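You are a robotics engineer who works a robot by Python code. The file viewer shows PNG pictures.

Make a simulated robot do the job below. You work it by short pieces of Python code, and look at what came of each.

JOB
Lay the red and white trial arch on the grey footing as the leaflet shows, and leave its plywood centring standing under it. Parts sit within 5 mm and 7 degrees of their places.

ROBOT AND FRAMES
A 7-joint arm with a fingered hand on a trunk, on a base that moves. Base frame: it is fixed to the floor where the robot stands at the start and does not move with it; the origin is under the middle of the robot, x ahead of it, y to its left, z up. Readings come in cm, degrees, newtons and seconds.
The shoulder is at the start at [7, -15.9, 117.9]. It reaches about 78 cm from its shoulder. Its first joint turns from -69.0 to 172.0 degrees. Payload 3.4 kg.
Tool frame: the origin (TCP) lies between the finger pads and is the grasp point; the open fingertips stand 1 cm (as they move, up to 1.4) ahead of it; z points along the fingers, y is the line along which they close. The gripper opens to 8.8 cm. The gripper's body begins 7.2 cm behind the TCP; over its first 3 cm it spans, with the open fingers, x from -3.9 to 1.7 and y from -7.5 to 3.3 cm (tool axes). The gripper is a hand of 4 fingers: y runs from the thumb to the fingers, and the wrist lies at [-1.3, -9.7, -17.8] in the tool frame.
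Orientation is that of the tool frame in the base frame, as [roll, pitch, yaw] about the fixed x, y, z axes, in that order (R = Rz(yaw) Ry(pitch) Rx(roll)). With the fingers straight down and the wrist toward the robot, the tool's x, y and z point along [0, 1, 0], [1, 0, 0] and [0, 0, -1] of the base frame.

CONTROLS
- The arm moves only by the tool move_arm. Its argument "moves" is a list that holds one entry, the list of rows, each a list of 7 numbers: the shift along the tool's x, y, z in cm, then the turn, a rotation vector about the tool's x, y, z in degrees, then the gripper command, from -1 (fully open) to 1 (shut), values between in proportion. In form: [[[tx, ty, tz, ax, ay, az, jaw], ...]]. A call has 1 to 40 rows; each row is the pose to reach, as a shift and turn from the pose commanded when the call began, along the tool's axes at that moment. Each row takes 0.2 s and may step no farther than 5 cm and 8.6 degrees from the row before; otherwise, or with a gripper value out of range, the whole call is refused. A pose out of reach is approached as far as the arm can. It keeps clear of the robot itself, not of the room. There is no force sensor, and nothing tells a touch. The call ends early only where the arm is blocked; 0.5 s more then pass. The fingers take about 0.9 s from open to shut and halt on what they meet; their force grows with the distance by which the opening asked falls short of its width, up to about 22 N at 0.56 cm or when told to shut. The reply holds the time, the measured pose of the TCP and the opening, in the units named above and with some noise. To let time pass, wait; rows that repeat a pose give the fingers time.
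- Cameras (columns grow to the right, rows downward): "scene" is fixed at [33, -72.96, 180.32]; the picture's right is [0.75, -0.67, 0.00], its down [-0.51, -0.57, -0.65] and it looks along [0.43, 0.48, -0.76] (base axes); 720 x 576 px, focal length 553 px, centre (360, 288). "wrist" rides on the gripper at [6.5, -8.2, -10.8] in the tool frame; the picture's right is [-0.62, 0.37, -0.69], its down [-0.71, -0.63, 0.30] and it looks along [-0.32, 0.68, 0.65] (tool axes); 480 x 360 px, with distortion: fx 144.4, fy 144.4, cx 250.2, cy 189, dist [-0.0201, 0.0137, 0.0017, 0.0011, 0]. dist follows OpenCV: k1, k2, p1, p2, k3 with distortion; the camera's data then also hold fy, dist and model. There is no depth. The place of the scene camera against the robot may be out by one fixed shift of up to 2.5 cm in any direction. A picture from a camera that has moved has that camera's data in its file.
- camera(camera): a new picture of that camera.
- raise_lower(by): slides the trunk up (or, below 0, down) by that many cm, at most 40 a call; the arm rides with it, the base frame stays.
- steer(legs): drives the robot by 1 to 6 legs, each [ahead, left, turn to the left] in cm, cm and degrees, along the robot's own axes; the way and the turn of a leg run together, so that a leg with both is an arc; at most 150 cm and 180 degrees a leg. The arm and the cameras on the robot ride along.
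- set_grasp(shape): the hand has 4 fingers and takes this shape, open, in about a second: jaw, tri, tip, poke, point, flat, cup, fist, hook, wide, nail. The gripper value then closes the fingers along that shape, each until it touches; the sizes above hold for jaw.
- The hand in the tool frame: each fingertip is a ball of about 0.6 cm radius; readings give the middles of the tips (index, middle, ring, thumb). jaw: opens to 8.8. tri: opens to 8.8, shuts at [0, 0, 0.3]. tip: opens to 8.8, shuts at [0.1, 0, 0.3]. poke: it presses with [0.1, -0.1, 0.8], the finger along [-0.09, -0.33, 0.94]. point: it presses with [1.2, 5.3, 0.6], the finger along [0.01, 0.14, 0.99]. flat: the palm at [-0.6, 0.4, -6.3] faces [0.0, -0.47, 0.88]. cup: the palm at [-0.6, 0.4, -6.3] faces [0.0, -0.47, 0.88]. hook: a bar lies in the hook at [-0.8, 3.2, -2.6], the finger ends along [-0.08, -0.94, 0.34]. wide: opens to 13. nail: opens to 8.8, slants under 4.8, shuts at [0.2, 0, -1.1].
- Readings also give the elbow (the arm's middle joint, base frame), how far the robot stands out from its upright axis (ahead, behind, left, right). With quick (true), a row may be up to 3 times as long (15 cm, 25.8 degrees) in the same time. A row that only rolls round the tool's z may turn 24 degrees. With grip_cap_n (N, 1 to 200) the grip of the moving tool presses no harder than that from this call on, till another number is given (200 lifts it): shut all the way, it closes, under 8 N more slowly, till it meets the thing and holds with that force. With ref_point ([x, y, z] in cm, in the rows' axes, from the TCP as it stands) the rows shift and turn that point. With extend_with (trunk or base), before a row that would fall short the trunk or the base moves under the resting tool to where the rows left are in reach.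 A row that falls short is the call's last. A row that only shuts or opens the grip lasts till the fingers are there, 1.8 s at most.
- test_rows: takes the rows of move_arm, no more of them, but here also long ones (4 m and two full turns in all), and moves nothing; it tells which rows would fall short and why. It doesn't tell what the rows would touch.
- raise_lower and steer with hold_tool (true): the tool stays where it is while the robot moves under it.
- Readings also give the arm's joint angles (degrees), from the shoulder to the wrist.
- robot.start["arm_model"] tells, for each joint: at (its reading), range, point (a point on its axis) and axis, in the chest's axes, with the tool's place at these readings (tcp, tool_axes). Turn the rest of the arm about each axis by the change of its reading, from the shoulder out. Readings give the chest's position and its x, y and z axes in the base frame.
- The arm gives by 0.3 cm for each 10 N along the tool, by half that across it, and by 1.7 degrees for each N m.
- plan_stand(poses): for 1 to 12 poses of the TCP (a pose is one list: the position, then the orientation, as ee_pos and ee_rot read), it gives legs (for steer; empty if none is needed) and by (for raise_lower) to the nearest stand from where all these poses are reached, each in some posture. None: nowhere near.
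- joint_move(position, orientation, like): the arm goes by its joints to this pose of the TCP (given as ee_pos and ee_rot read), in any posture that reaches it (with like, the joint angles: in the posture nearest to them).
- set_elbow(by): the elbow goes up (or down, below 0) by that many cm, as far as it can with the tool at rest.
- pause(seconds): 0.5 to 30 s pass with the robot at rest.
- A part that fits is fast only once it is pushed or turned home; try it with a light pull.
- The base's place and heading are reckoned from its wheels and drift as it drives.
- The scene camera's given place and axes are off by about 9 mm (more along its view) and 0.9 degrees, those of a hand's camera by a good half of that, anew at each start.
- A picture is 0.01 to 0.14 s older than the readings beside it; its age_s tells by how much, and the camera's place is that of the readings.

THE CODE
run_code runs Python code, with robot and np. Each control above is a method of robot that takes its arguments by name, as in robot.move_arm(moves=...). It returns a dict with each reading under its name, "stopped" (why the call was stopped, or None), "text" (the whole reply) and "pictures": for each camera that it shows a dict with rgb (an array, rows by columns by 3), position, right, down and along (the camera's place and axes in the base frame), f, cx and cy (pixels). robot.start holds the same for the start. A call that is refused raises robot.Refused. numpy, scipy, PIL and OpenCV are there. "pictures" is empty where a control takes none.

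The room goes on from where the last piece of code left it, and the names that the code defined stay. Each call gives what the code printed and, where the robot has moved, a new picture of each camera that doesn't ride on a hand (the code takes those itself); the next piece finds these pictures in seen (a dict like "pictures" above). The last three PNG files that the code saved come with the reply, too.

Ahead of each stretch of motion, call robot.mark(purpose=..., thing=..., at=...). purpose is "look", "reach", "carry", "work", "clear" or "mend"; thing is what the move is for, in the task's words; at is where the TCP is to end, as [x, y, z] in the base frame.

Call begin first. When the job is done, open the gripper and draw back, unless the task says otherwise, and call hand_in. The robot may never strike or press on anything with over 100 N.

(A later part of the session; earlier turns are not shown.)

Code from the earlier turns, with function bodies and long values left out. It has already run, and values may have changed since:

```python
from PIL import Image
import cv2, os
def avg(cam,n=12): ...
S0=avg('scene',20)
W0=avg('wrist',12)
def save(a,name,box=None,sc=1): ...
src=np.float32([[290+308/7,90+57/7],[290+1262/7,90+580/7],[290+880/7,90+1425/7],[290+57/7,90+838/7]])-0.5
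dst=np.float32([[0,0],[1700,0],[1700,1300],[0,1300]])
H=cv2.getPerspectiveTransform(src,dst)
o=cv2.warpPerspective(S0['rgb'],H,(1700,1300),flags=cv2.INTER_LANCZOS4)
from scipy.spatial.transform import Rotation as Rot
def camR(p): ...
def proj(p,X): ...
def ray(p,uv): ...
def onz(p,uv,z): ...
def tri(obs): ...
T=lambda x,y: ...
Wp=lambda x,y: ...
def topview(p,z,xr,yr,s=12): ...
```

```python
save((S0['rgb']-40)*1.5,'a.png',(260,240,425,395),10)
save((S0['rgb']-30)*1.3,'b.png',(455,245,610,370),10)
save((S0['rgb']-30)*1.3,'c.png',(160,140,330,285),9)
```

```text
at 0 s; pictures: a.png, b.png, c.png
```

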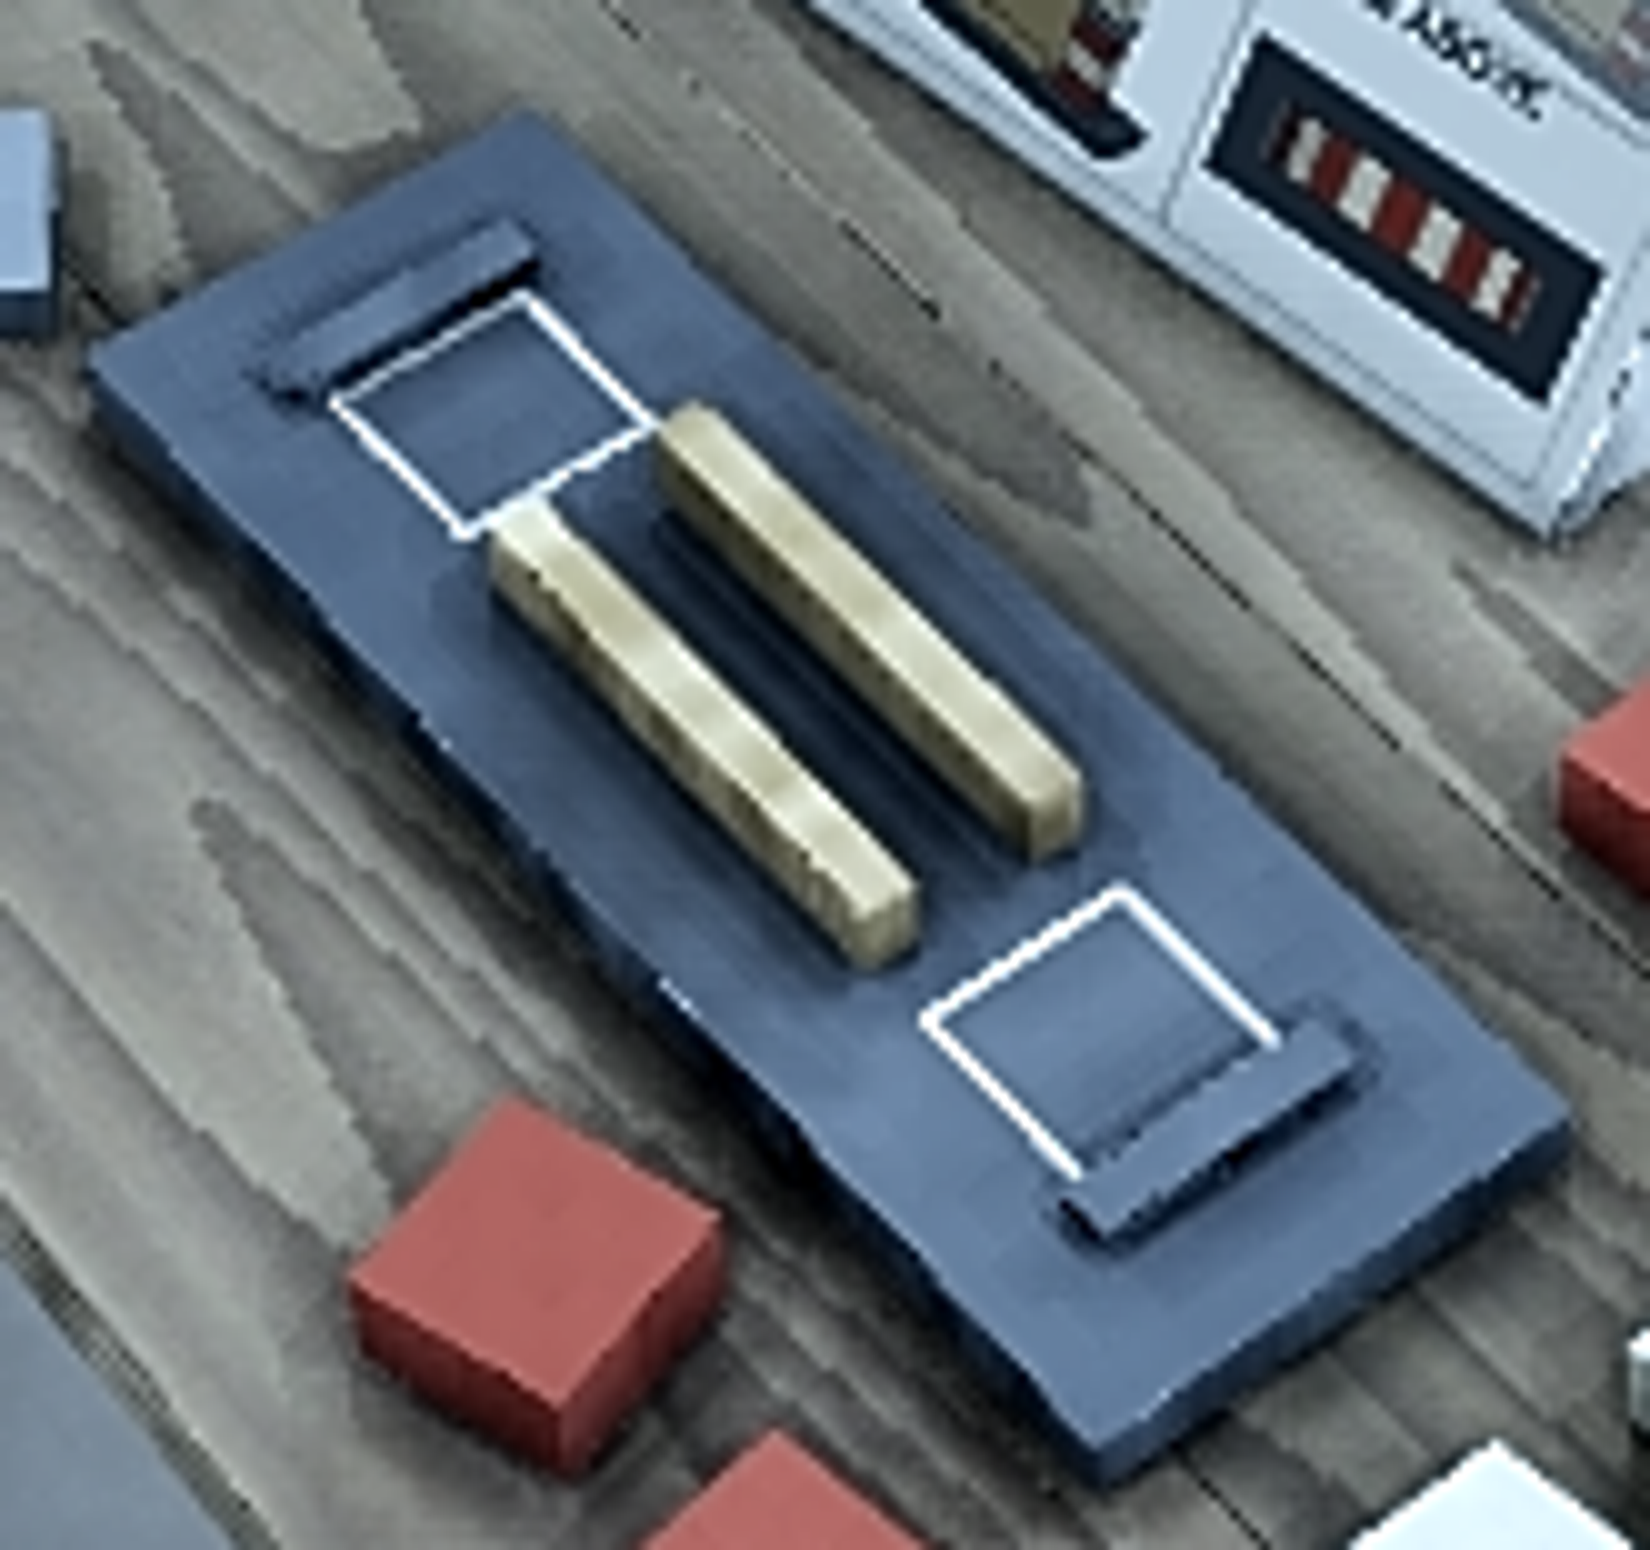

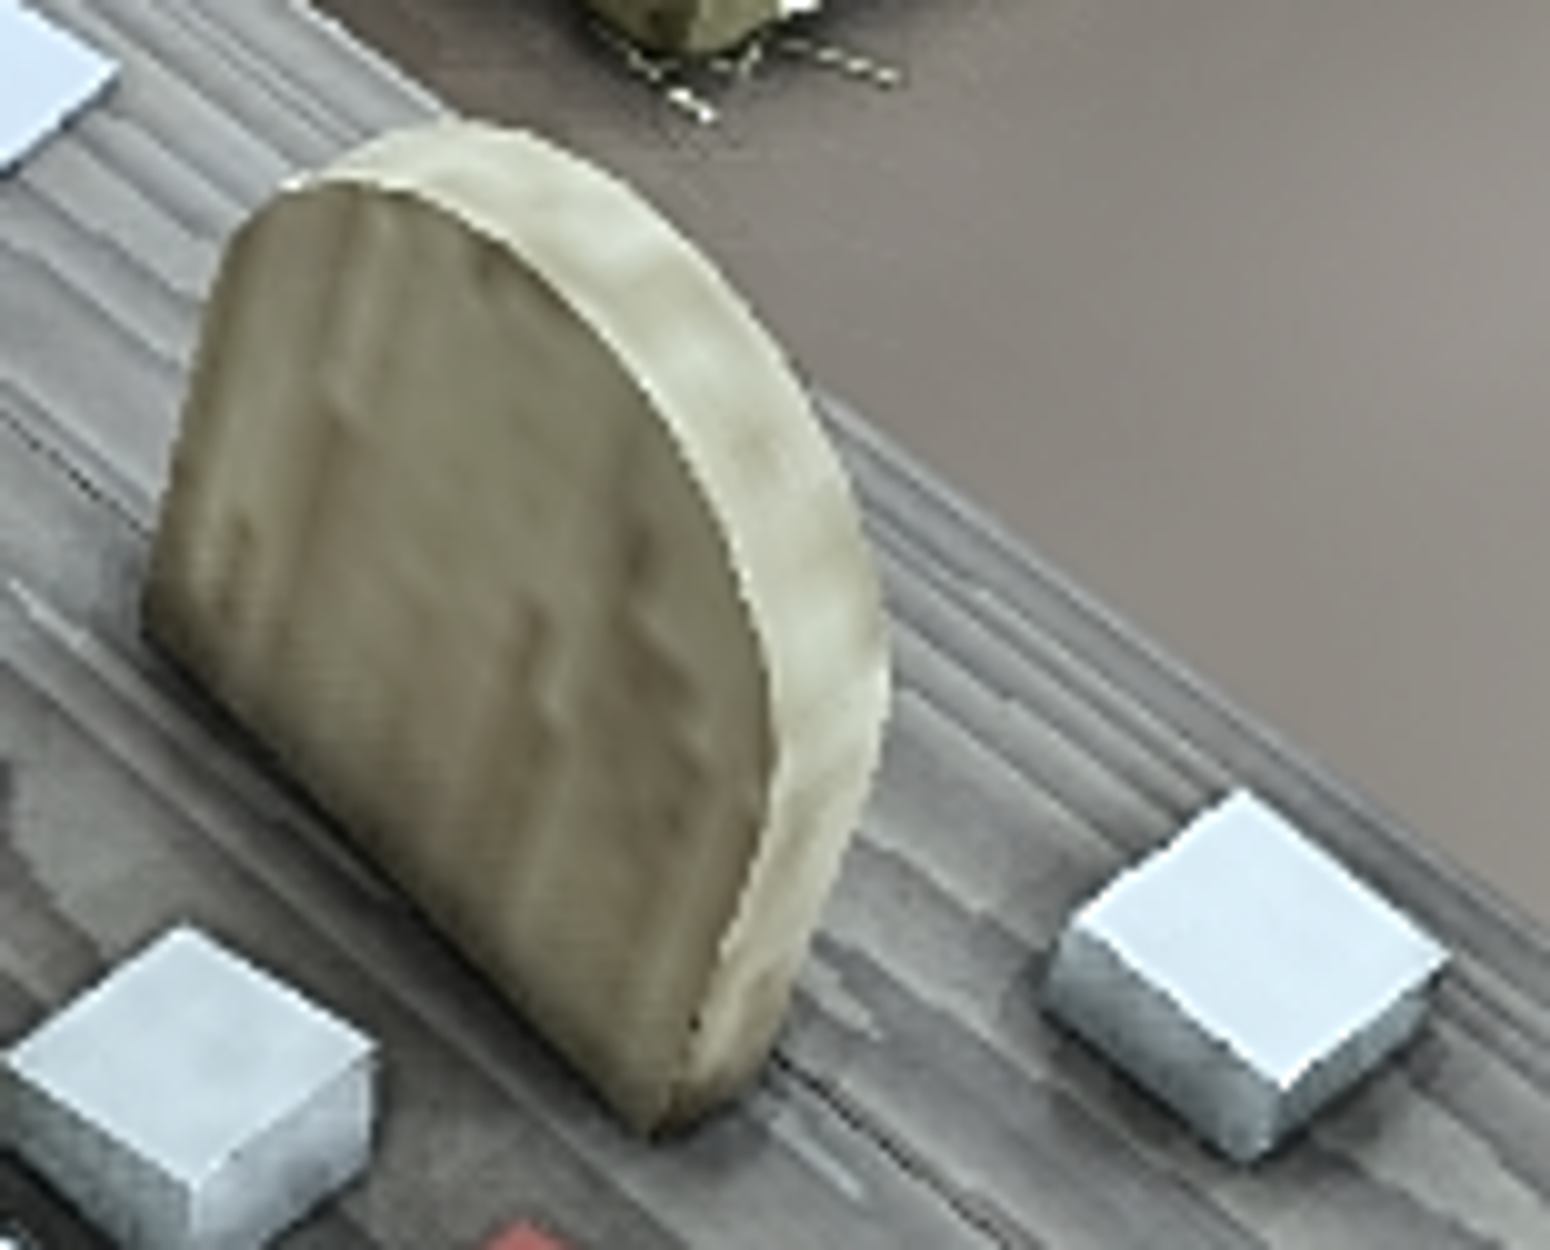

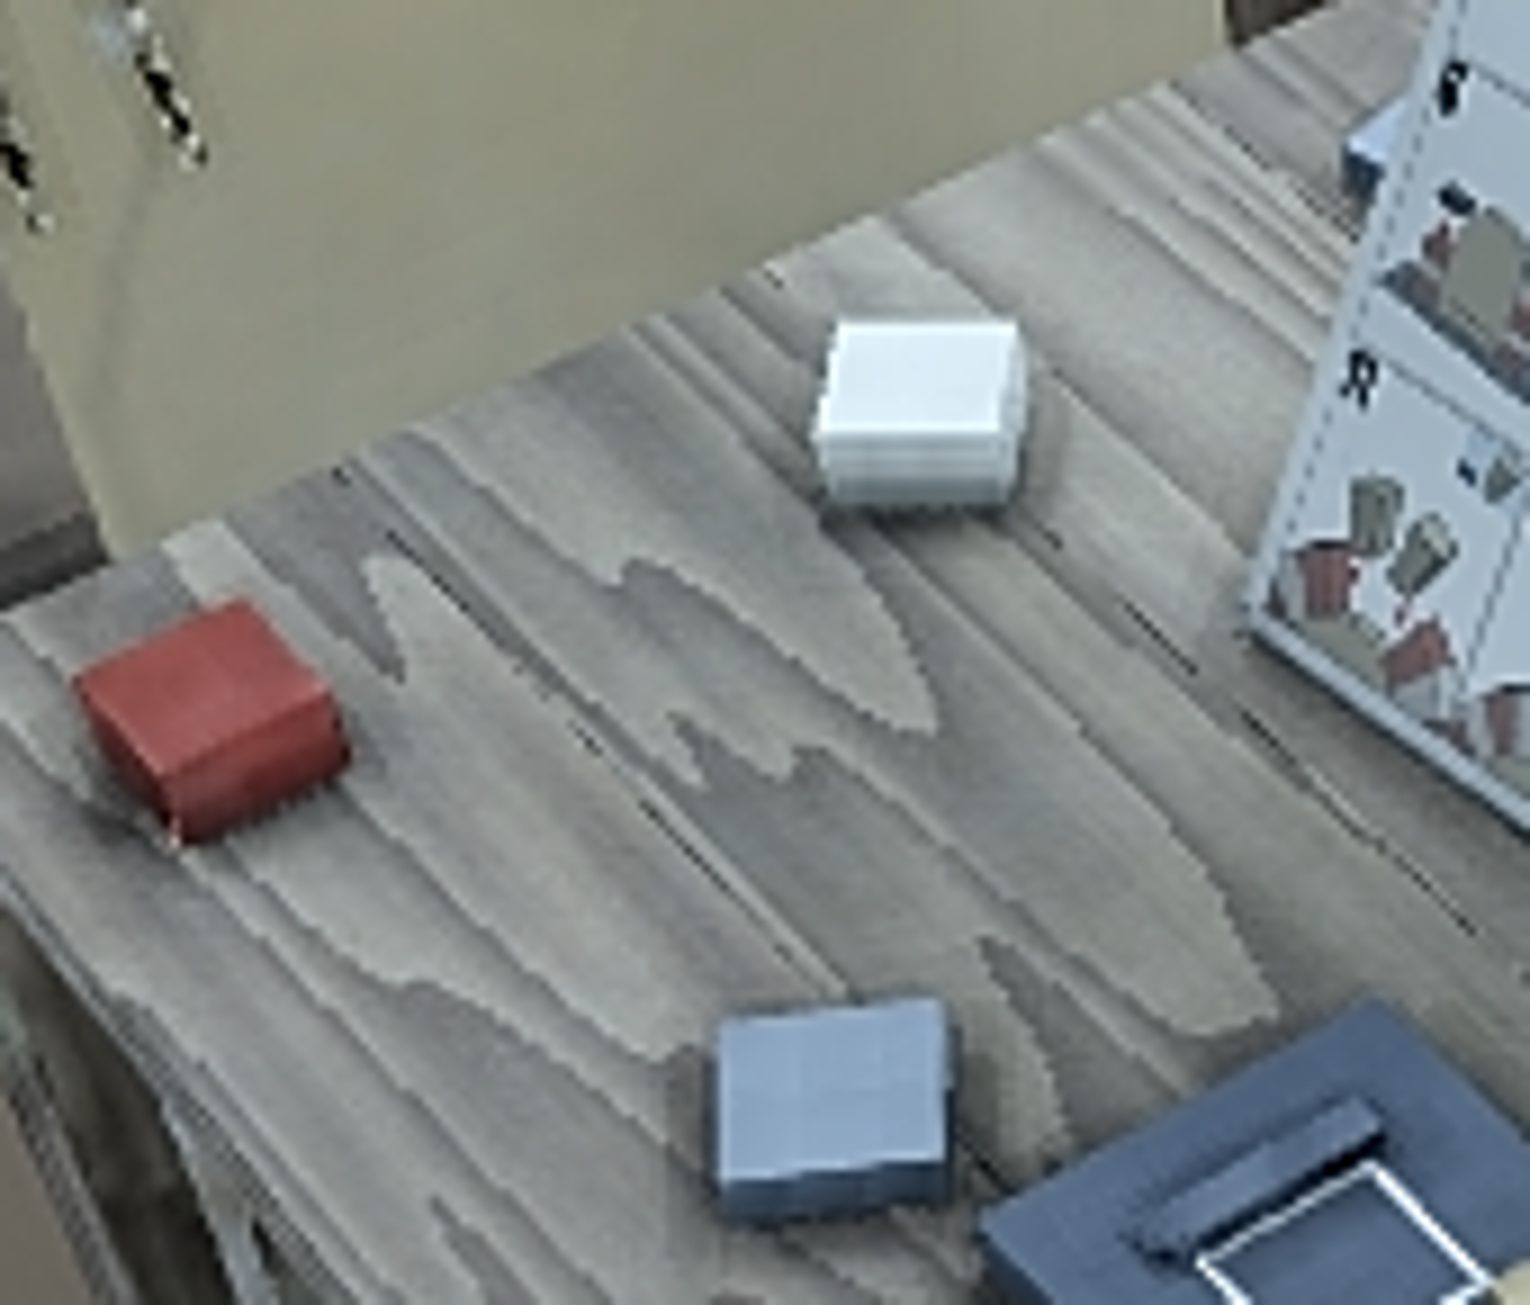

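```python
from scipy.ndimage import map_coordinates, gaussian_filter
import copy, time
def Rz(a): a=np.radians(a); c,s=np.cos(a),np.sin(a); return np.array([[c,-s,0],[s,c,0],[0,0,1.]])
def Rx(a): a=np.radians(a); c,s=np.cos(a),np.sin(a); return np.array([[1.,0,0],[0,c,-s],[0,s,c]])
def Ry(a): a=np.radians(a); c,s=np.cos(a),np.sin(a); return np.array([[c,0,s],[0,1.,0],[-s,0,c]])
def Rv(v): return cv2.Rodrigues(np.radians(np.array(v,float)))[0]
def rv(R): return np.degrees(Rot.from_matrix(R).as_rotvec())
def TT(R=np.eye(3),t=(0,0,0)):
    M=np.eye(4);M[:3,:3]=R;M[:3,3]=t;return M
def ap(M,X): return np.asarray(X,float)@M[:3,:3].T+M[:3,3]
inv=np.linalg.inv
# prism: polygon in (y,z) counter-clockwise, extruded along x
def prism(poly,D,x0=0):
    poly=np.array(poly,float);n=len(poly)
    return np.r_[np.c_[np.full(n,x0-D/2),poly],np.c_[np.full(n,x0+D/2),poly]]
def boxv(D,L,H,x0=0,y0=0,z0=0): return prism([(y0-L/2,z0),(y0+L/2,z0),(y0+L/2,z0+H),(y0-L/2,z0+H)],D,x0)
def wedgev(D,L,ti,al,L0=None):
    # lower face on z=0, thin end at y=+L0/2, thick end toward -y
    if L0 is None: L0=L
    a=ti/(2*np.sin(np.radians(al/2))); c,s=np.cos(np.radians(al)),np.sin(np.radians(al)); ya=L0/2+a
    return prism([(ya-a-L,0),(ya-a,0),(ya-a*c,a*s),(ya-(a+L)*c,(a+L)*s)],D)
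def centv(t,R,h,n=24):
    th=np.linspace(0,np.pi,n+1)
    return prism([(-R,0),(R,0)]+[(R*np.cos(a),h+R*np.sin(a)) for a in th],t)
_top={}
def topo(n):
    if n not in _top:
        E=[]
        for i in range(n):
            j=(i+1)%n
            E+= [(i,j,n,i),(n+i,n+j,n+1,i),(i,n+i,(i-1)%n,i)]
        _top[n]=E
    return _top[n]
def planes(V):
    n=len(V)//2; c=V.mean(0); ax=V[n]-V[0]; ax=ax/np.linalg.norm(ax)
    e=np.roll(V[:n],-1,0)-V[:n]; N=np.cross(e,ax); N/=np.linalg.norm(N,axis=1)[:,None]
    N*=np.sign(((V[:n]-c)*N).sum(1))[:,None]
    N=np.r_[N,[-ax],[ax]]; P=np.r_[V[:n],V[:1],V[n:n+1]]
    return N,(N*P).sum(1)
def occluded(C,X,N,d,shr=0.0):
    D=X-C; den=D@N.T; num=(d-shr)-N@C
    with np.errstate(divide='ignore',invalid='ignore'):
        t=num/den
    t0=np.where(den<0,t,-np.inf).max(1); t1=np.where(den>0,t,np.inf).min(1)
    L=np.linalg.norm(D,axis=1)
    return (t0<t1)&(t0<1-0.15/L)&(t1>0)
def samples(cam,B,names,step=2.0,occl=None,caps=None):
    C=cam['position']; PL={k:planes(V) for k,V in B.items() if len(V)>=6}; out=[]
    for k in names:
        V=B[k]
        if len(V)==2: E=[(0,1,2)]
        else:
            N,d=PL[k]; cen=V.mean(0); fr=(N@C-d)/np.linalg.norm(C-cen); E=[]
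            for i,j,f,g in topo(len(V)//2):
                if max(fr[f],fr[g])<=0.0: continue
                both=min(fr[f],fr[g])>0
                if both and (N[f]@N[g]>0.8): continue
                if both and min(fr[f],fr[g])<0.12: continue
                E.append((i,j,1 if both else 0))
        for i,j,kind in E:
            z=(V[[i,j]]-C)@camR(cam)[:,2]
            if z.min()<2: continue
            uv=proj(cam,V[[i,j]]); l=np.linalg.norm(uv[1]-uv[0])
            mg=1.8 if len(V)<20 else 0.5
            if l<2*mg+0.5 or l>2000: continue
            m=int(min(30,max(1,(l-2*mg)/step+1)))
            ss=np.linspace(mg/l,1-mg/l,m) if m>1 else [0.5]
            out+=[(k,i,j,s,kind) for s in ss]
    if not out: return []
    X=np.array([B[k][i]*(1-s)+B[k][j]*s for k,i,j,s,_ in out]); kk=np.array([o[0] for o in out])
    ok=np.ones(len(X),bool)
    for k,(N,d) in PL.items(): ok&=~(occluded(C,X,N,d,0.0)&(kk!=k))
    if caps is not None:
        D=X-C; L=np.linalg.norm(D,axis=1); D=D/L[:,None]
        for c,r in caps:
            t=D@(c-C); dd=np.linalg.norm(np.cross(D,c-C),axis=1); ok&=~((dd<r)&(t<L)&(t>0))
    uv=proj(cam,X); h,w=cam['rgb'].shape[:2]
    ok&=(uv[:,0]>5)&(uv[:,0]<w-5)&(uv[:,1]>5)&(uv[:,1]<h-5)
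    if 'mask' in cam:
        u=np.clip(uv.astype(int),0,[w-1,h-1]); ok&=~cam['mask'][u[:,1],u[:,0]]
    return [o for o,q in zip(out,ok) if q]
def prep(cam):
    if 'sm' not in cam:
        a=cam['rgb'].astype(np.float32); g=a.mean(2,keepdims=True)
        cam['sm']=gaussian_filter(g+(a-g)*2.0,(0.6,0.6,0))
    return cam['sm']
def search(cam,B,S,rng=3.0,thr=5):
    if not S: return None
    im=prep(cam)
    A=np.array([B[k][i] for k,i,j,s,_ in S]);Bb=np.array([B[k][j] for k,i,j,s,_ in S]);s=np.array([o[3] for o in S])[:,None];kind=np.array([o[4] for o in S])
    X=A*(1-s)+Bb*s; uv=proj(cam,X); t=proj(cam,X+(Bb-A)*0.01)-uv; t/=np.linalg.norm(t,axis=1)[:,None]; n=np.c_[-t[:,1],t[:,0]]
    o=np.arange(-rng-1.5,rng+1.51,0.25); pr=0
    for w in(-1,0,1):
        P=uv[:,None]+o[None,:,None]*n[:,None]+w*t[:,None]-0.5
        pr=pr+np.stack([map_coordinates(im[...,c],[P[...,1],P[...,0]],order=1,mode='nearest') for c in range(3)],-1)/3
    g=np.zeros(pr.shape[:2]); g[:,3:-3]=np.linalg.norm(pr[:,6:]-pr[:,:-6],axis=2)/1.5/1.73
    l=pr.mean(2); rg=np.zeros_like(g); rg[:,5:-5]=l[:,5:-5]-(l[:,10:]+l[:,:-10])/2
    g[kind==2]=rg[kind==2]
    g=gaussian_filter(g,(0,1.0))
    pk=np.zeros_like(g,bool); pk[:,1:-1]=(g[:,1:-1]>=g[:,2:])&(g[:,1:-1]>g[:,:-2]); pk&=(abs(o)<=rng)[None]
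    sc=np.where(pk,g*np.exp(-0.5*(o/(0.8*rng))**2)[None],0); ix=np.clip(sc.argmax(1),1,len(o)-2); r=np.arange(len(S))
    a,b,c=g[r,ix-1],g[r,ix],g[r,ix+1]; off=o[ix]+0.25*np.clip(0.5*(a-c)/np.minimum(a-2*b+c,-1e-6),-1,1)
    ok=(sc.max(1)>0)&(b>thr); w=np.clip(b/20,0,1)*ok
    return dict(S=[x for x,q in zip(S,ok) if q],uv=(uv+off[:,None]*n)[ok],n=n[ok],w=w[ok],off=off[ok],tot=len(S))
def pack(M):
    g={}
    for r,(k,i,j,s,_) in enumerate(M['S']): g.setdefault(k,[]).append((r,i,j,s))
    M['g']={k:(np.array([a[0] for a in v]),np.array([a[1] for a in v]),np.array([a[2] for a in v]),np.array([a[3] for a in v])[:,None]) for k,v in g.items()}
    return M
def resid(cam,B,M):
    X=np.zeros((len(M['S']),3))
    for k,(r,i,j,s) in M['g'].items(): X[r]=B[k][i]*(1-s)+B[k][j]*s
    return ((proj(cam,X)-M['uv'])*M['n']).sum(1)
def overlay(cam,B,box,sc,name=None,names=None,M=None,gain=1.0):
    im=np.array(Image.fromarray(np.clip(cam['rgb']*gain,0,255).astype(np.uint8)).crop(box).resize((int((box[2]-box[0])*sc),int((box[3]-box[1])*sc)),Image.BICUBIC))
    S=samples(cam,B,names or list(B),step=1.5)
    if S:
        X=np.array([B[k][i]*(1-s)+B[k][j]*s for k,i,j,s,_ in S])
        for u in (proj(cam,X)-box[:2])*sc: cv2.circle(im,(int(u[0]),int(u[1])),1,(0,255,0),-1)
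    if M:
        for u in (M['uv']-box[:2])*sc: cv2.circle(im,(int(u[0]),int(u[1])),1,(255,0,255),-1)
    if name: Image.fromarray(im).save(name)
    return im
ZT=80.0
# initial guesses
init={'r1':((314,365),12),'r2':((338,400),5),'r3':((434,315),0),'r4':((183,216),-3),'w1':((580,339),-3),'w2':((262,182),-38),'g1':((252,260),-35),
 'a1':((373,427),0),'a2':((408,401),0),'a3':((442,376),0),'a4':((474,352),0),'a5':((406,466),0),'a6':((442,436),0),
 'b1':((477,408),0),'b2':((508,383),0),'b3':((480,475),0),'b4':((515,445),0),'key':((449,501),0)}
P={}
for k,(uv,yaw) in init.items():
    x=onz(S0,uv,ZT+(1.8 if k[0]=='g' else 2.9))[0]; P[k+'.x'],P[k+'.y'],P[k+'.a']=x[0],x[1],yaw
A_=lambda x,y:(260+x/10,240+y/10)
for n,uv,z in [('NL',A_(88,360),81.6),('FL',A_(525,110),81.6),('FR',A_(1570,1112),81.6),('NR',A_(1100,1445),81.6),('NRb',A_(1105,1490),80),
  ('sqL',A_(332,402),81.6),('sqL',A_(520,293),81.6),('sqL',A_(655,425),81.6),('sqL',A_(465,537),81.6),('sqR',A_(927,1020),81.6),('sqR',A_(1120,888),81.6),
  ('rail b',A_(866,972),81.6),('rail b',A_(915,940),81.6),('rail t',A_(868,920),83.4),('rail t',A_(492,530),83.4),('rail2 b',A_(1035,865),81.6),('rail2b',A_(1080,832),81.6),('rail2t',A_(660,428),83.4),
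  ('stopR',A_(1105,1230),82.2),('stopR',A_(1358,1055),82.2),('stopR',A_(1065,1190),82.2),('stopL',A_(270,360),82.2),('stopL',A_(535,250),82.2),
  ('cen',(455+14.2,245+62.5),80),('cen',(455+65,245+114.2),80),('cen',(455+75,245+108.5),80)]:
    print(n,onz(S0,uv,z)[0])
```

```text
NL [74.78  6.5  81.6 ]
FL [87.7   6.04 81.6 ]
FR [ 85.83 -32.    81.6 ]
NR [ 72.89 -31.31  81.6 ]
NRb [ 72.9  -31.48  80.  ]
sqL [78.31  1.58 81.6 ]
sqL [83.8   1.34 81.6 ]
sqL [83.56 -4.06 81.6 ]
sqL [78.1  -3.78 81.6 ]
sqR [ 77.16 -21.09  81.6 ]
sqR [ 82.65 -21.27  81.6 ]
rail b [ 77.   -19.26  81.6 ]
rail b [ 78.36 -19.32  81.6 ]
rail t [ 77.12 -19.23  83.4 ]
rail t [77.86 -5.29 83.4 ]
rail2 b [ 81.67 -19.56  81.6 ]
rail2b [ 83.02 -19.55  81.6 ]
rail2t [82.67 -5.47 83.4 ]
stopR [ 76.17 -27.85  82.2 ]
stopR [ 83.17 -28.21  82.2 ]
stopR [ 76.21 -26.57  82.2 ]
stopL [77.74  3.15 82.2 ]
stopL [84.63  1.74 82.2 ]
cen [104.28 -30.9   80.  ]
cen [101.69 -47.46  80.  ]
cen [104.47 -47.99  80.  ]
at 0 s; pictures: none, as the robot has not moved
```

```python
P.update({'F.x':80.3,'F.y':-12.6,'F.a':-2.6,'F.D':13,'F.L':38,'F.H':1.6,'ra.L':14,'ra.w':1.3,'ra.h':1.8,'ra.g':3.3,'st.D':7,'st.w':1.2,'st.h':0.6,'st.y':14.0,
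 'sq.D':5.5,'sq.i':8.65,'sq.o':14.0,'c.x':104.4,'c.y':-39.4,'c.a':-9,'c.t':2.9,'c.R':8.4,'c.h':9.5,
 'p.D':5.3,'p.L':5.0,'p.H':2.8,'g.D':5.9,'g.L':5.5,'g.H':1.6,'v.D':5.3,'v.L':5.0,'v.t':2.4,'v.al':16.36,'k.L':6.8,
 's.rx':0,'s.ry':0,'s.rz':0,'s.x':0,'s.y':0,'s.z':0,'zt':80.0})
stones=list(init)
def localv(k,P):
    if k[0] in 'rw': return boxv(P['p.D']+P.get(k+'.dD',0),P['p.L']+P.get(k+'.dL',0),P['p.H']+P.get(k+'.dH',0))
    if k[0]=='g': return boxv(P['g.D'],P['g.L'],P['g.H'])
    if k[0] in 'ab': return wedgev(P['v.D']+P.get(k+'.dD',0),P['v.L']+P.get(k+'.dL',0),P['v.t']+P.get(k+'.dH',0),P['v.al']+P.get(k+'.dal',0))
    if k=='key': return wedgev(P['v.D'],P['k.L'],P['v.t']+P.get(k+'.dH',0),P['v.al']+P.get(k+'.dal',0))
    if k=='c': return centv(P['c.t'],P['c.R'],P['c.h'])
def pose0(k,P): return TT(Rz(P[k+'.a']),(P[k+'.x'],P[k+'.y'],P['zt']))
def Fpose(P): return TT(Rz(P['F.a']),(P['F.x'],P['F.y'],P['zt']+P['F.H']))
def footing(P):
    F=Fpose(P);B={}
    B['F']=ap(F,boxv(P['F.D'],P['F.L'],P['F.H'],z0=-P['F.H']))
    for s,n in((1,'L'),(-1,'R')):
        B['ra'+n]=ap(F,boxv(P['ra.w'],P['ra.L'],P['ra.h'],x0=s*(P['ra.g']+P['ra.w'])/2))
        B['st'+n]=ap(F,boxv(P['st.D'],P['st.w'],P['st.h'],y0=s*(P['st.y']+P['st.w']/2)))
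        d=P['sq.D']/2;i=s*P['sq.i'];o=s*P['sq.o']
        for m,(a,b) in enumerate([((-d,i),(d,i)),((-d,i),(-d,o)),((d,i),(d,o))]): B['sq%s%d'%(n,m)]=ap(F,[(*a,0.03),(*b,0.03)])
    return B
def bodies0(P):
    B=footing(P)
    for k in stones+['c']: B[k]=ap(pose0(k,P),localv(k,P))
    return B
def scam(p,P):
    q=dict(p); R=Rv([P['s.rx'],P['s.ry'],P['s.rz']])@camR(p); q['right'],q['down'],q['along']=R.T
    q['position']=p['position']+[P['s.x'],P['s.y'],P['s.z']]; return q
def solve(P,free,fun,prior={},it=4,hub=0.35):
    # fun(P)-> (pixel residuals, weights)
    P=dict(P)
    for _ in range(it):
        r,w=fun(P); J=np.zeros((len(r),len(free)))
        for i,k in enumerate(free):
            Q=dict(P);Q[k]+=1e-3; J[:,i]=(fun(Q)[0]-r)/1e-3
        pw=np.array([1/prior[k][1]**2 if k in prior else 1e-4 for k in free]); pr=np.array([P[k]-prior[k][0] if k in prior else 0 for k in free])
        d=np.zeros(len(free))
        for _2 in range(6):
            W=w/(1+((r+J@d)/hub)**2)
            Hh=(J*W[:,None]).T@J+np.diag(pw); d=-np.linalg.solve(Hh,J.T@(W*r)+pw*pr)
        for k,x in zip(free,d): P[k]+=x
    sd=dict(zip(free,np.sqrt(np.diag(inv(Hh)))))
    return P,sd,r+J@d
prep(S0)
def fitscene(P,free,rngs):
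    for rng in rngs:
        c=scam(S0,P);B=bodies0(P);M=pack(search(c,B,samples(c,B,list(B)),rng))
        P,sd,r=solve(P,free,lambda Q:(resid(scam(S0,Q),bodies0(Q),M),M['w']),prior={k:(P[k],2) for k in free},it=1,hub=rng/4)
    print('n',len(r),'mad',np.median(abs(r)))
    return P,sd,M
poses=[k+e for k in stones+['c','F'] for e in('.x','.y','.a')]
dims=[k for k in P if k not in poses and not k.startswith('s.') and k!='zt']
P,sd,M=fitscene(P,poses+['c.h'],[5,4,3])
P,sd,M=fitscene(P,poses+dims,[3,3,2,2])
P,sd,M=fitscene(P,poses+dims+['s.rx','s.ry'],[2,2,1.5,1.5])
print({k:(round(P[k],2),round(sd[k],2)) for k in dims+['s.rx','s.ry']})
for k in stones+['c','F']: print(k,np.array([P[k+e] for e in('.x','.y','.a')]))
overlay(scam(S0,P),bodies0(P),(260,240,610,545),4.5,'a.png');overlay(scam(S0,P),bodies0(P),(160,160,330,285),8,'b.png');
```

```text
n 1958 mad 0.5237319511432457
n 2033 mad 0.12949536888528193
n 2006 mad 0.11152892521615186
{'F.D': (np.float64(13.42), np.float64(0.09)), 'F.L': (np.float64(39.01), np.float64(0.18)), 'F.H': (np.float64(0.04), np.float64(0.11)), 'ra.L': (np.float64(14.12), np.float64(0.23)), 'ra.w': (np.float64(1.45), np.float64(0.05)), 'ra.h': (np.float64(2.21), np.float64(0.08)), 'ra.g': (np.float64(3.23), np.float64(0.07)), 'st.D': (np.float64(6.45), np.float64(0.33)), 'st.w': (np.float64(0.98), np.float64(0.14)), 'st.h': (np.float64(-0.02), np.float64(0.13)), 'st.y': (np.float64(14.59), np.float64(0.11)), 'sq.D': (np.float64(5.5), np.float64(0.09)), 'sq.i': (np.float64(8.85), np.float64(0.08)), 'sq.o': (np.float64(14.0), np.float64(2.0)), 'c.t': (np.float64(3.05), np.float64(0.06)), 'c.R': (np.float64(8.55), np.float64(0.06)), 'c.h': (np.float64(10.73), np.float64(0.15)), 'p.D': (np.float64(5.56), np.float64(0.05)), 'p.L': (np.float64(5.54),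 np.float64(0.05)), 'p.H': (np.float64(2.89), np.float64(0.09)), 'g.D': (np.float64(5.79), np.float64(0.14)), 'g.L': (np.float64(6.0), np.float64(0.16)), 'g.H': (np.float64(2.13), np.float64(0.21)), 'v.D': (np.float64(5.58), np.float64(0.03)), 'v.L': (np.float64(5.59), np.float64(0.04)), 'v.t': (np.float64(2.2), np.float64(0.09)), 'v.al': (np.float64(16.93), np.float64(0.62)), 'k.L': (np.float64(7.36), np.float64(0.07)), 's.rx': (np.float64(0.54), np.float64(0.17)), 's.ry': (np.float64(0.57), np.float64(0.17))}
r1 [ 65.88 -19.59  13.87]
r2 [ 64.33 -29.22   5.5 ]
r3 [ 93.71 -27.47   2.18]
r4 [68.93 39.01 -2.04]
w1 [112.23 -52.88  -4.45]
w2 [ 92.38  36.42 -41.8 ]
g1 [ 73.51  14.06 -33.86]
a1 [ 65.59 -38.33  -3.35]
a2 [ 74.71 -38.88  -3.47]
a3 [ 83.86 -39.41  -3.48]
a4 [ 92.99 -39.94  -3.49]
a5 [ 65.03 -47.95  -3.45]
a6 [ 74.17 -48.49  -3.4 ]
b1 [ 83.32 -49.04  -3.6 ]
b2 [ 92.43 -49.58  -3.53]
b3 [ 73.62 -58.11  -3.35]
b4 [ 82.77 -58.65  -3.3 ]
key [ 65.97 -57.5   -3.1 ]
c [103.42 -38.4  -10.03]
F [ 80.16 -10.63  -3.26]
at 0 s; pictures: a.png, b.png
```

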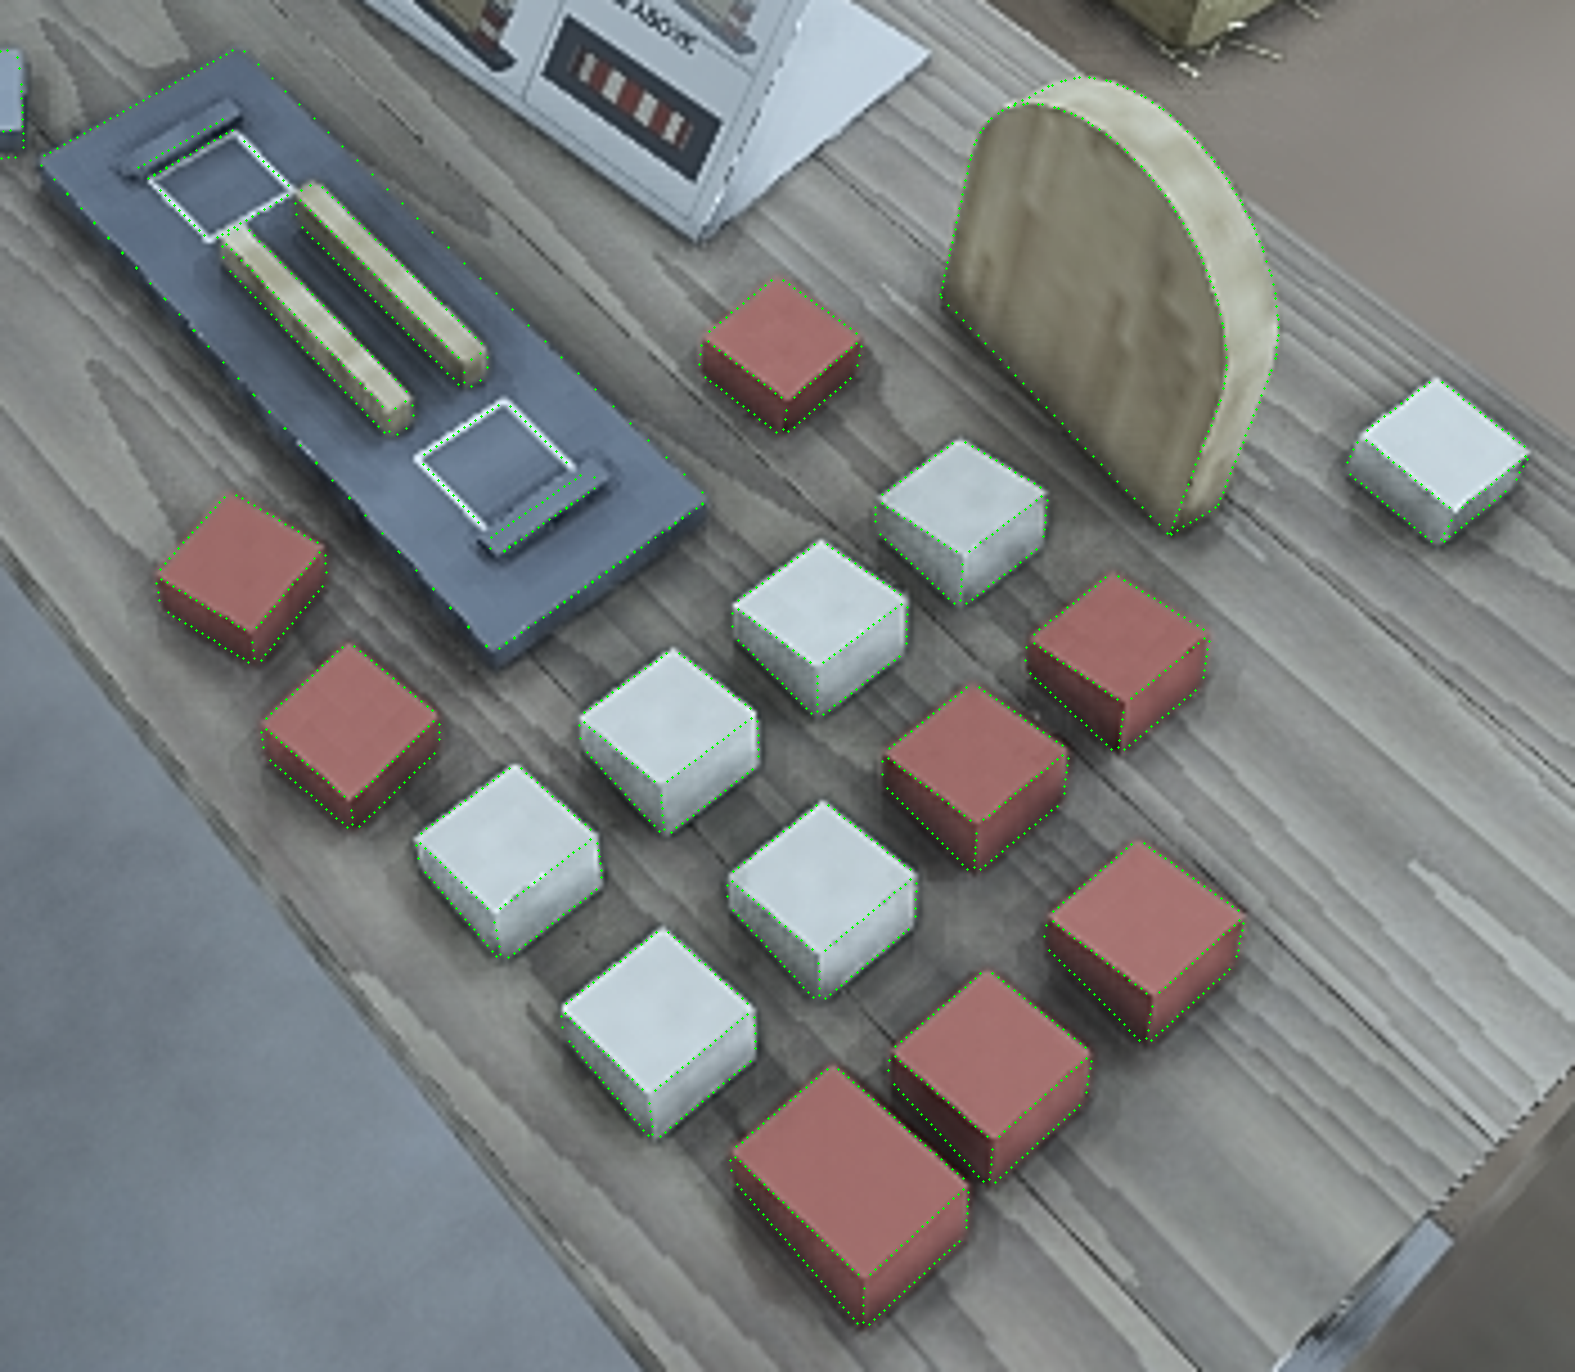

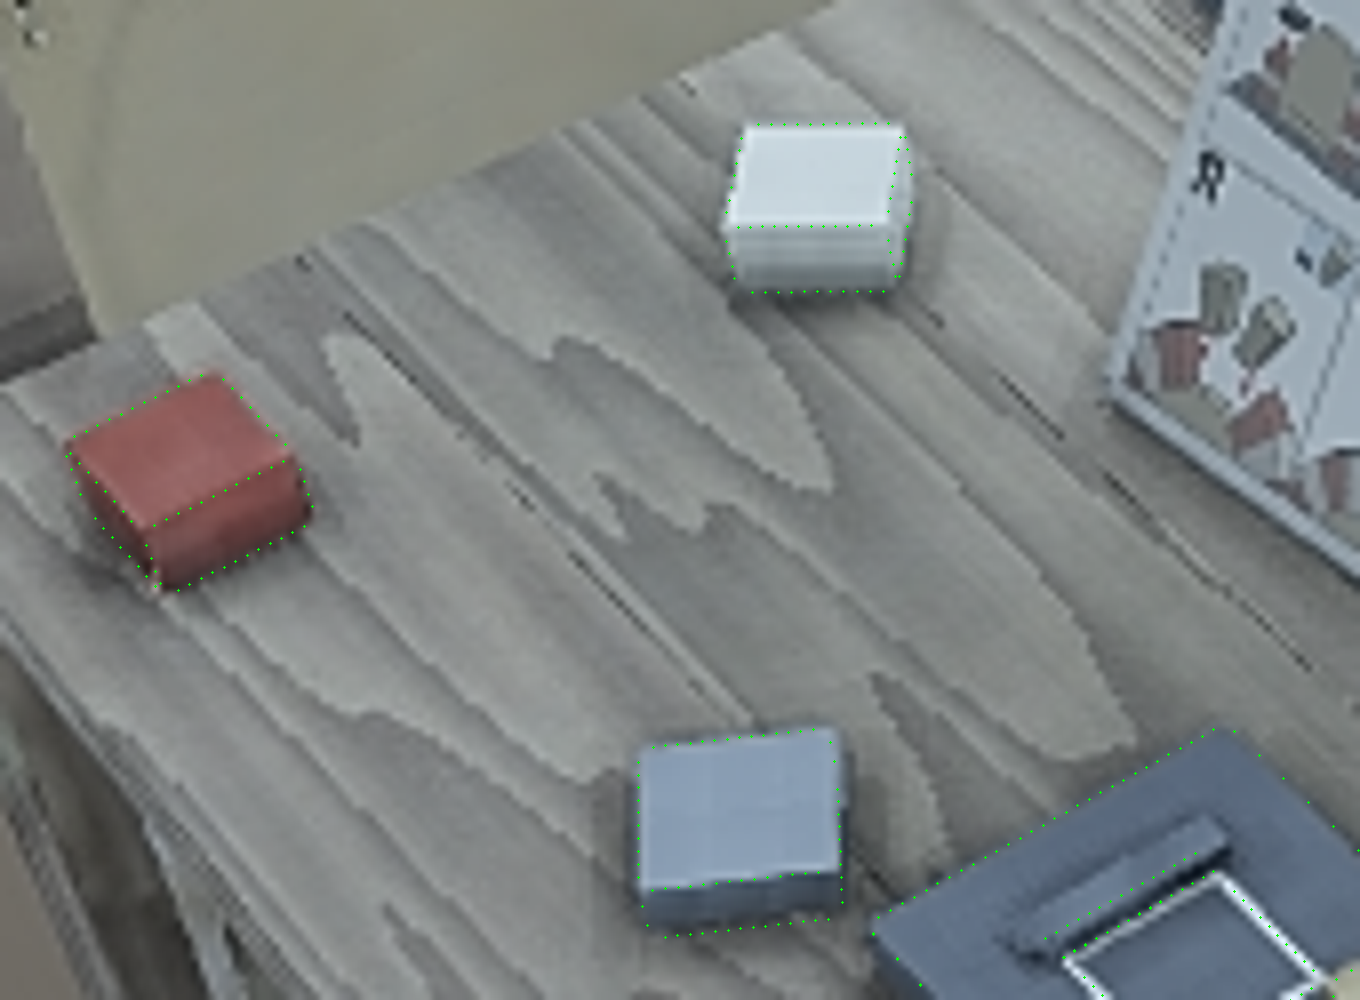

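```python
P.update({'F.x':79.5,'F.y':-11.5,'F.H':1.5,'F.D':13.1,'F.L':38.4,'st.h':0.6,'st.w':1.2,'st.D':7,'st.y':14.3,'ra.h':2.0,'sq.i':8.75})
fx=['F.H','st.h','st.w','st.D','st.y','sq.o']
P,sd,M=fitscene(P,['F.x','F.y','F.a'],[3,2,2])
P,sd,M=fitscene(P,poses+[d for d in dims if d not in fx]+['s.rx','s.ry'],[1.5,1.5,1.5])
print({k:round(float(P[k]),2) for k in dims+['s.rx','s.ry','F.x','F.y','F.a']})
ind=[k+e for k in stones if k[0] in 'rwab' for e in('.dD','.dL','.dH')]
Q=dict(P);Q.update({k:0 for k in ind}); Q,sd,M=fitscene(Q,poses+ind,[1.5,1.5])
for k in stones:
    if k[0] in 'rwab': print(k,np.array([Q[k+e] for e in('.dD','.dL','.dH')]))
overlay(scam(S0,P),bodies0(P),(260,240,425,395),8,'a.png')
for n,uv in [('post R near',Wp(580,715)),('leg R',Wp(560,690)),('leg R far',Wp(690,600)),('leg L near',Wp(160,308)),('leg L far',Wp(415,280)),('post L',Wp(60,250))]: print(n,onz(W0,uv,0)[0])
print('legL',onz(S0,(232,383),0),'postL',onz(S0,(212,368),0))
AM=robot.start['arm_model']
Q0=np.array(AM['at']);JP=np.array(AM['point']);JA=np.array(AM['axis']);JA/=np.linalg.norm(JA,axis=1)[:,None];JR=np.array(AM['range'])
u,s_,v=np.linalg.svd(np.array(AM['tool_axes']).T);M0=TT(u@v,AM['tcp'])
def fk(q,full=False):
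    M=np.eye(4);ps=[];ax=[]
    for i in range(7):
        ps.append(M[:3,:3]@JP[i]+M[:3,3]);ax.append(M[:3,:3]@JA[i])
        R=Rv(JA[i]*(q[i]-Q0[i]));M=M@TT(R,JP[i]-R@JP[i])
    return (M@M0,np.array(ps),np.array(ax)) if full else M@M0
print(fk(np.zeros(7),True))
def HR(yaw=0,tilt=0,pitch=0):
    # tilt>0: the hand leans to the ring-finger side (right, at yaw 0); pitch>0: fingers point forward
    return Rz(yaw)@Rx(tilt)@Ry(-pitch)@np.array([[0,1,0],[1,0,0],[0,0,-1.]])
def rpy(R): return list(Rot.from_matrix(R).as_euler('xyz',degrees=True))
def pl(p,R): return [float(x) for x in list(p)+rpy(R)]
for nm,ps in [('w1',[pl((112.2,-53,81.6),HR(-4))]),('g2',[pl((113,35,81),HR(0))]),('c',[pl((103.4,-38.4,96),HR(-10))]),('flip',[pl((80,1,94),HR(177,10))])]:
    print(nm,robot.plan_stand(poses=ps)['text'])
```

```text
n 2037 mad 0.12640437293820828
n 2004 mad 0.11677917885796568
{'F.D': 13.2, 'F.L': 38.61, 'F.H': 1.5, 'ra.L': 14.1, 'ra.w': 1.42, 'ra.h': 2.19, 'ra.g': 3.17, 'st.D': 7.0, 'st.w': 1.2, 'st.h': 0.6, 'st.y': 14.3, 'sq.D': 5.41, 'sq.i': 8.75, 'sq.o': 14.0, 'c.t': 3.04, 'c.R': 8.53, 'c.h': 10.8, 'p.D': 5.56, 'p.L': 5.54, 'p.H': 2.88, 'g.D': 5.79, 'g.L': 6.0, 'g.H': 2.12, 'v.D': 5.57, 'v.L': 5.58, 'v.t': 2.22, 'v.al': 16.82, 'k.L': 7.35, 's.rx': 0.63, 's.ry': 0.71, 'F.x': 79.21, 'F.y': -11.33, 'F.a': -3.28}
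n 2002 mad 0.0920731755401874
r1 [-0.    0.02 -0.23]
r2 [-0.03  0.01  0.35]
r3 [-0.04 -0.05  0.4 ]
r4 [-0.06 -0.13  0.4 ]
w1 [ 0.04  0.02 -0.06]
w2 [ 0.05 -0.09 -0.16]
a1 [ 0.02  0.04 -0.03]
a2 [0.02 0.03 0.01]
a3 [ 0.02  0.05 -0.07]
a4 [-0.02 -0.02  0.01]
a5 [ 0.03  0.03 -0.01]
a6 [ 0.   -0.    0.04]
b1 [-0.02 -0.01 -0.15]
b2 [-0.03 -0.06  0.4 ]
b3 [-0.02 -0.04 -0.02]
b4 [ 0.01 -0.01 -0.19]
post R near [ 56.81 -74.93   0.  ]
leg R [ 58.5  -66.31   0.  ]
leg R far [110.25 -82.56   0.  ]
leg L near [67.15 42.77  0.  ]
leg L far [118.28  40.7    0.  ]
post L [64.46 53.28  0.  ]
legL [[67.89 37.85  0.  ]] postL [[65.82 48.44  0.  ]]
(array([[ -0.  ,   0.8 ,  -0.6 ,   4.19],
       [  1.  ,  -0.  ,  -0.  , -14.6 ],
       [ -0.  ,  -0.6 ,  -0.8 , -77.26],
       [  0.  ,   0.  ,   0.  ,   1.  ]]), array([[  7.33,  -9.18,  -0.03],
       [  7.33, -15.84,  -0.03],
       [  7.32, -15.84,  -8.42],
       [  4.41, -15.84, -27.99],
       [  7.24, -15.85, -37.35],
       [  7.2 , -15.86, -57.23],
       [  7.19, -15.86, -62.73]]), array([[ 0., -1.,  0.],
       [-1., -0.,  0.],
       [-0., -0., -1.],
       [ 0.,  1., -0.],
       [-0., -0., -1.],
       [-0., -1.,  0.],
       [-0., -0., -1.]]))
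w1 legs: [[60.0, -15.0, 0.0]]
by: 0.0
g2 legs: [[45.0, 22.5, 0.0], [0.0, 0.0, 60.0]]
by: -10.0
c legs: [[45.0, -7.5, 0.0]]
by: 0.0
flip legs: [[37.5, 15.0, 0.0]]
by: 0.0
at 0 s; pictures: scene, a.png
```

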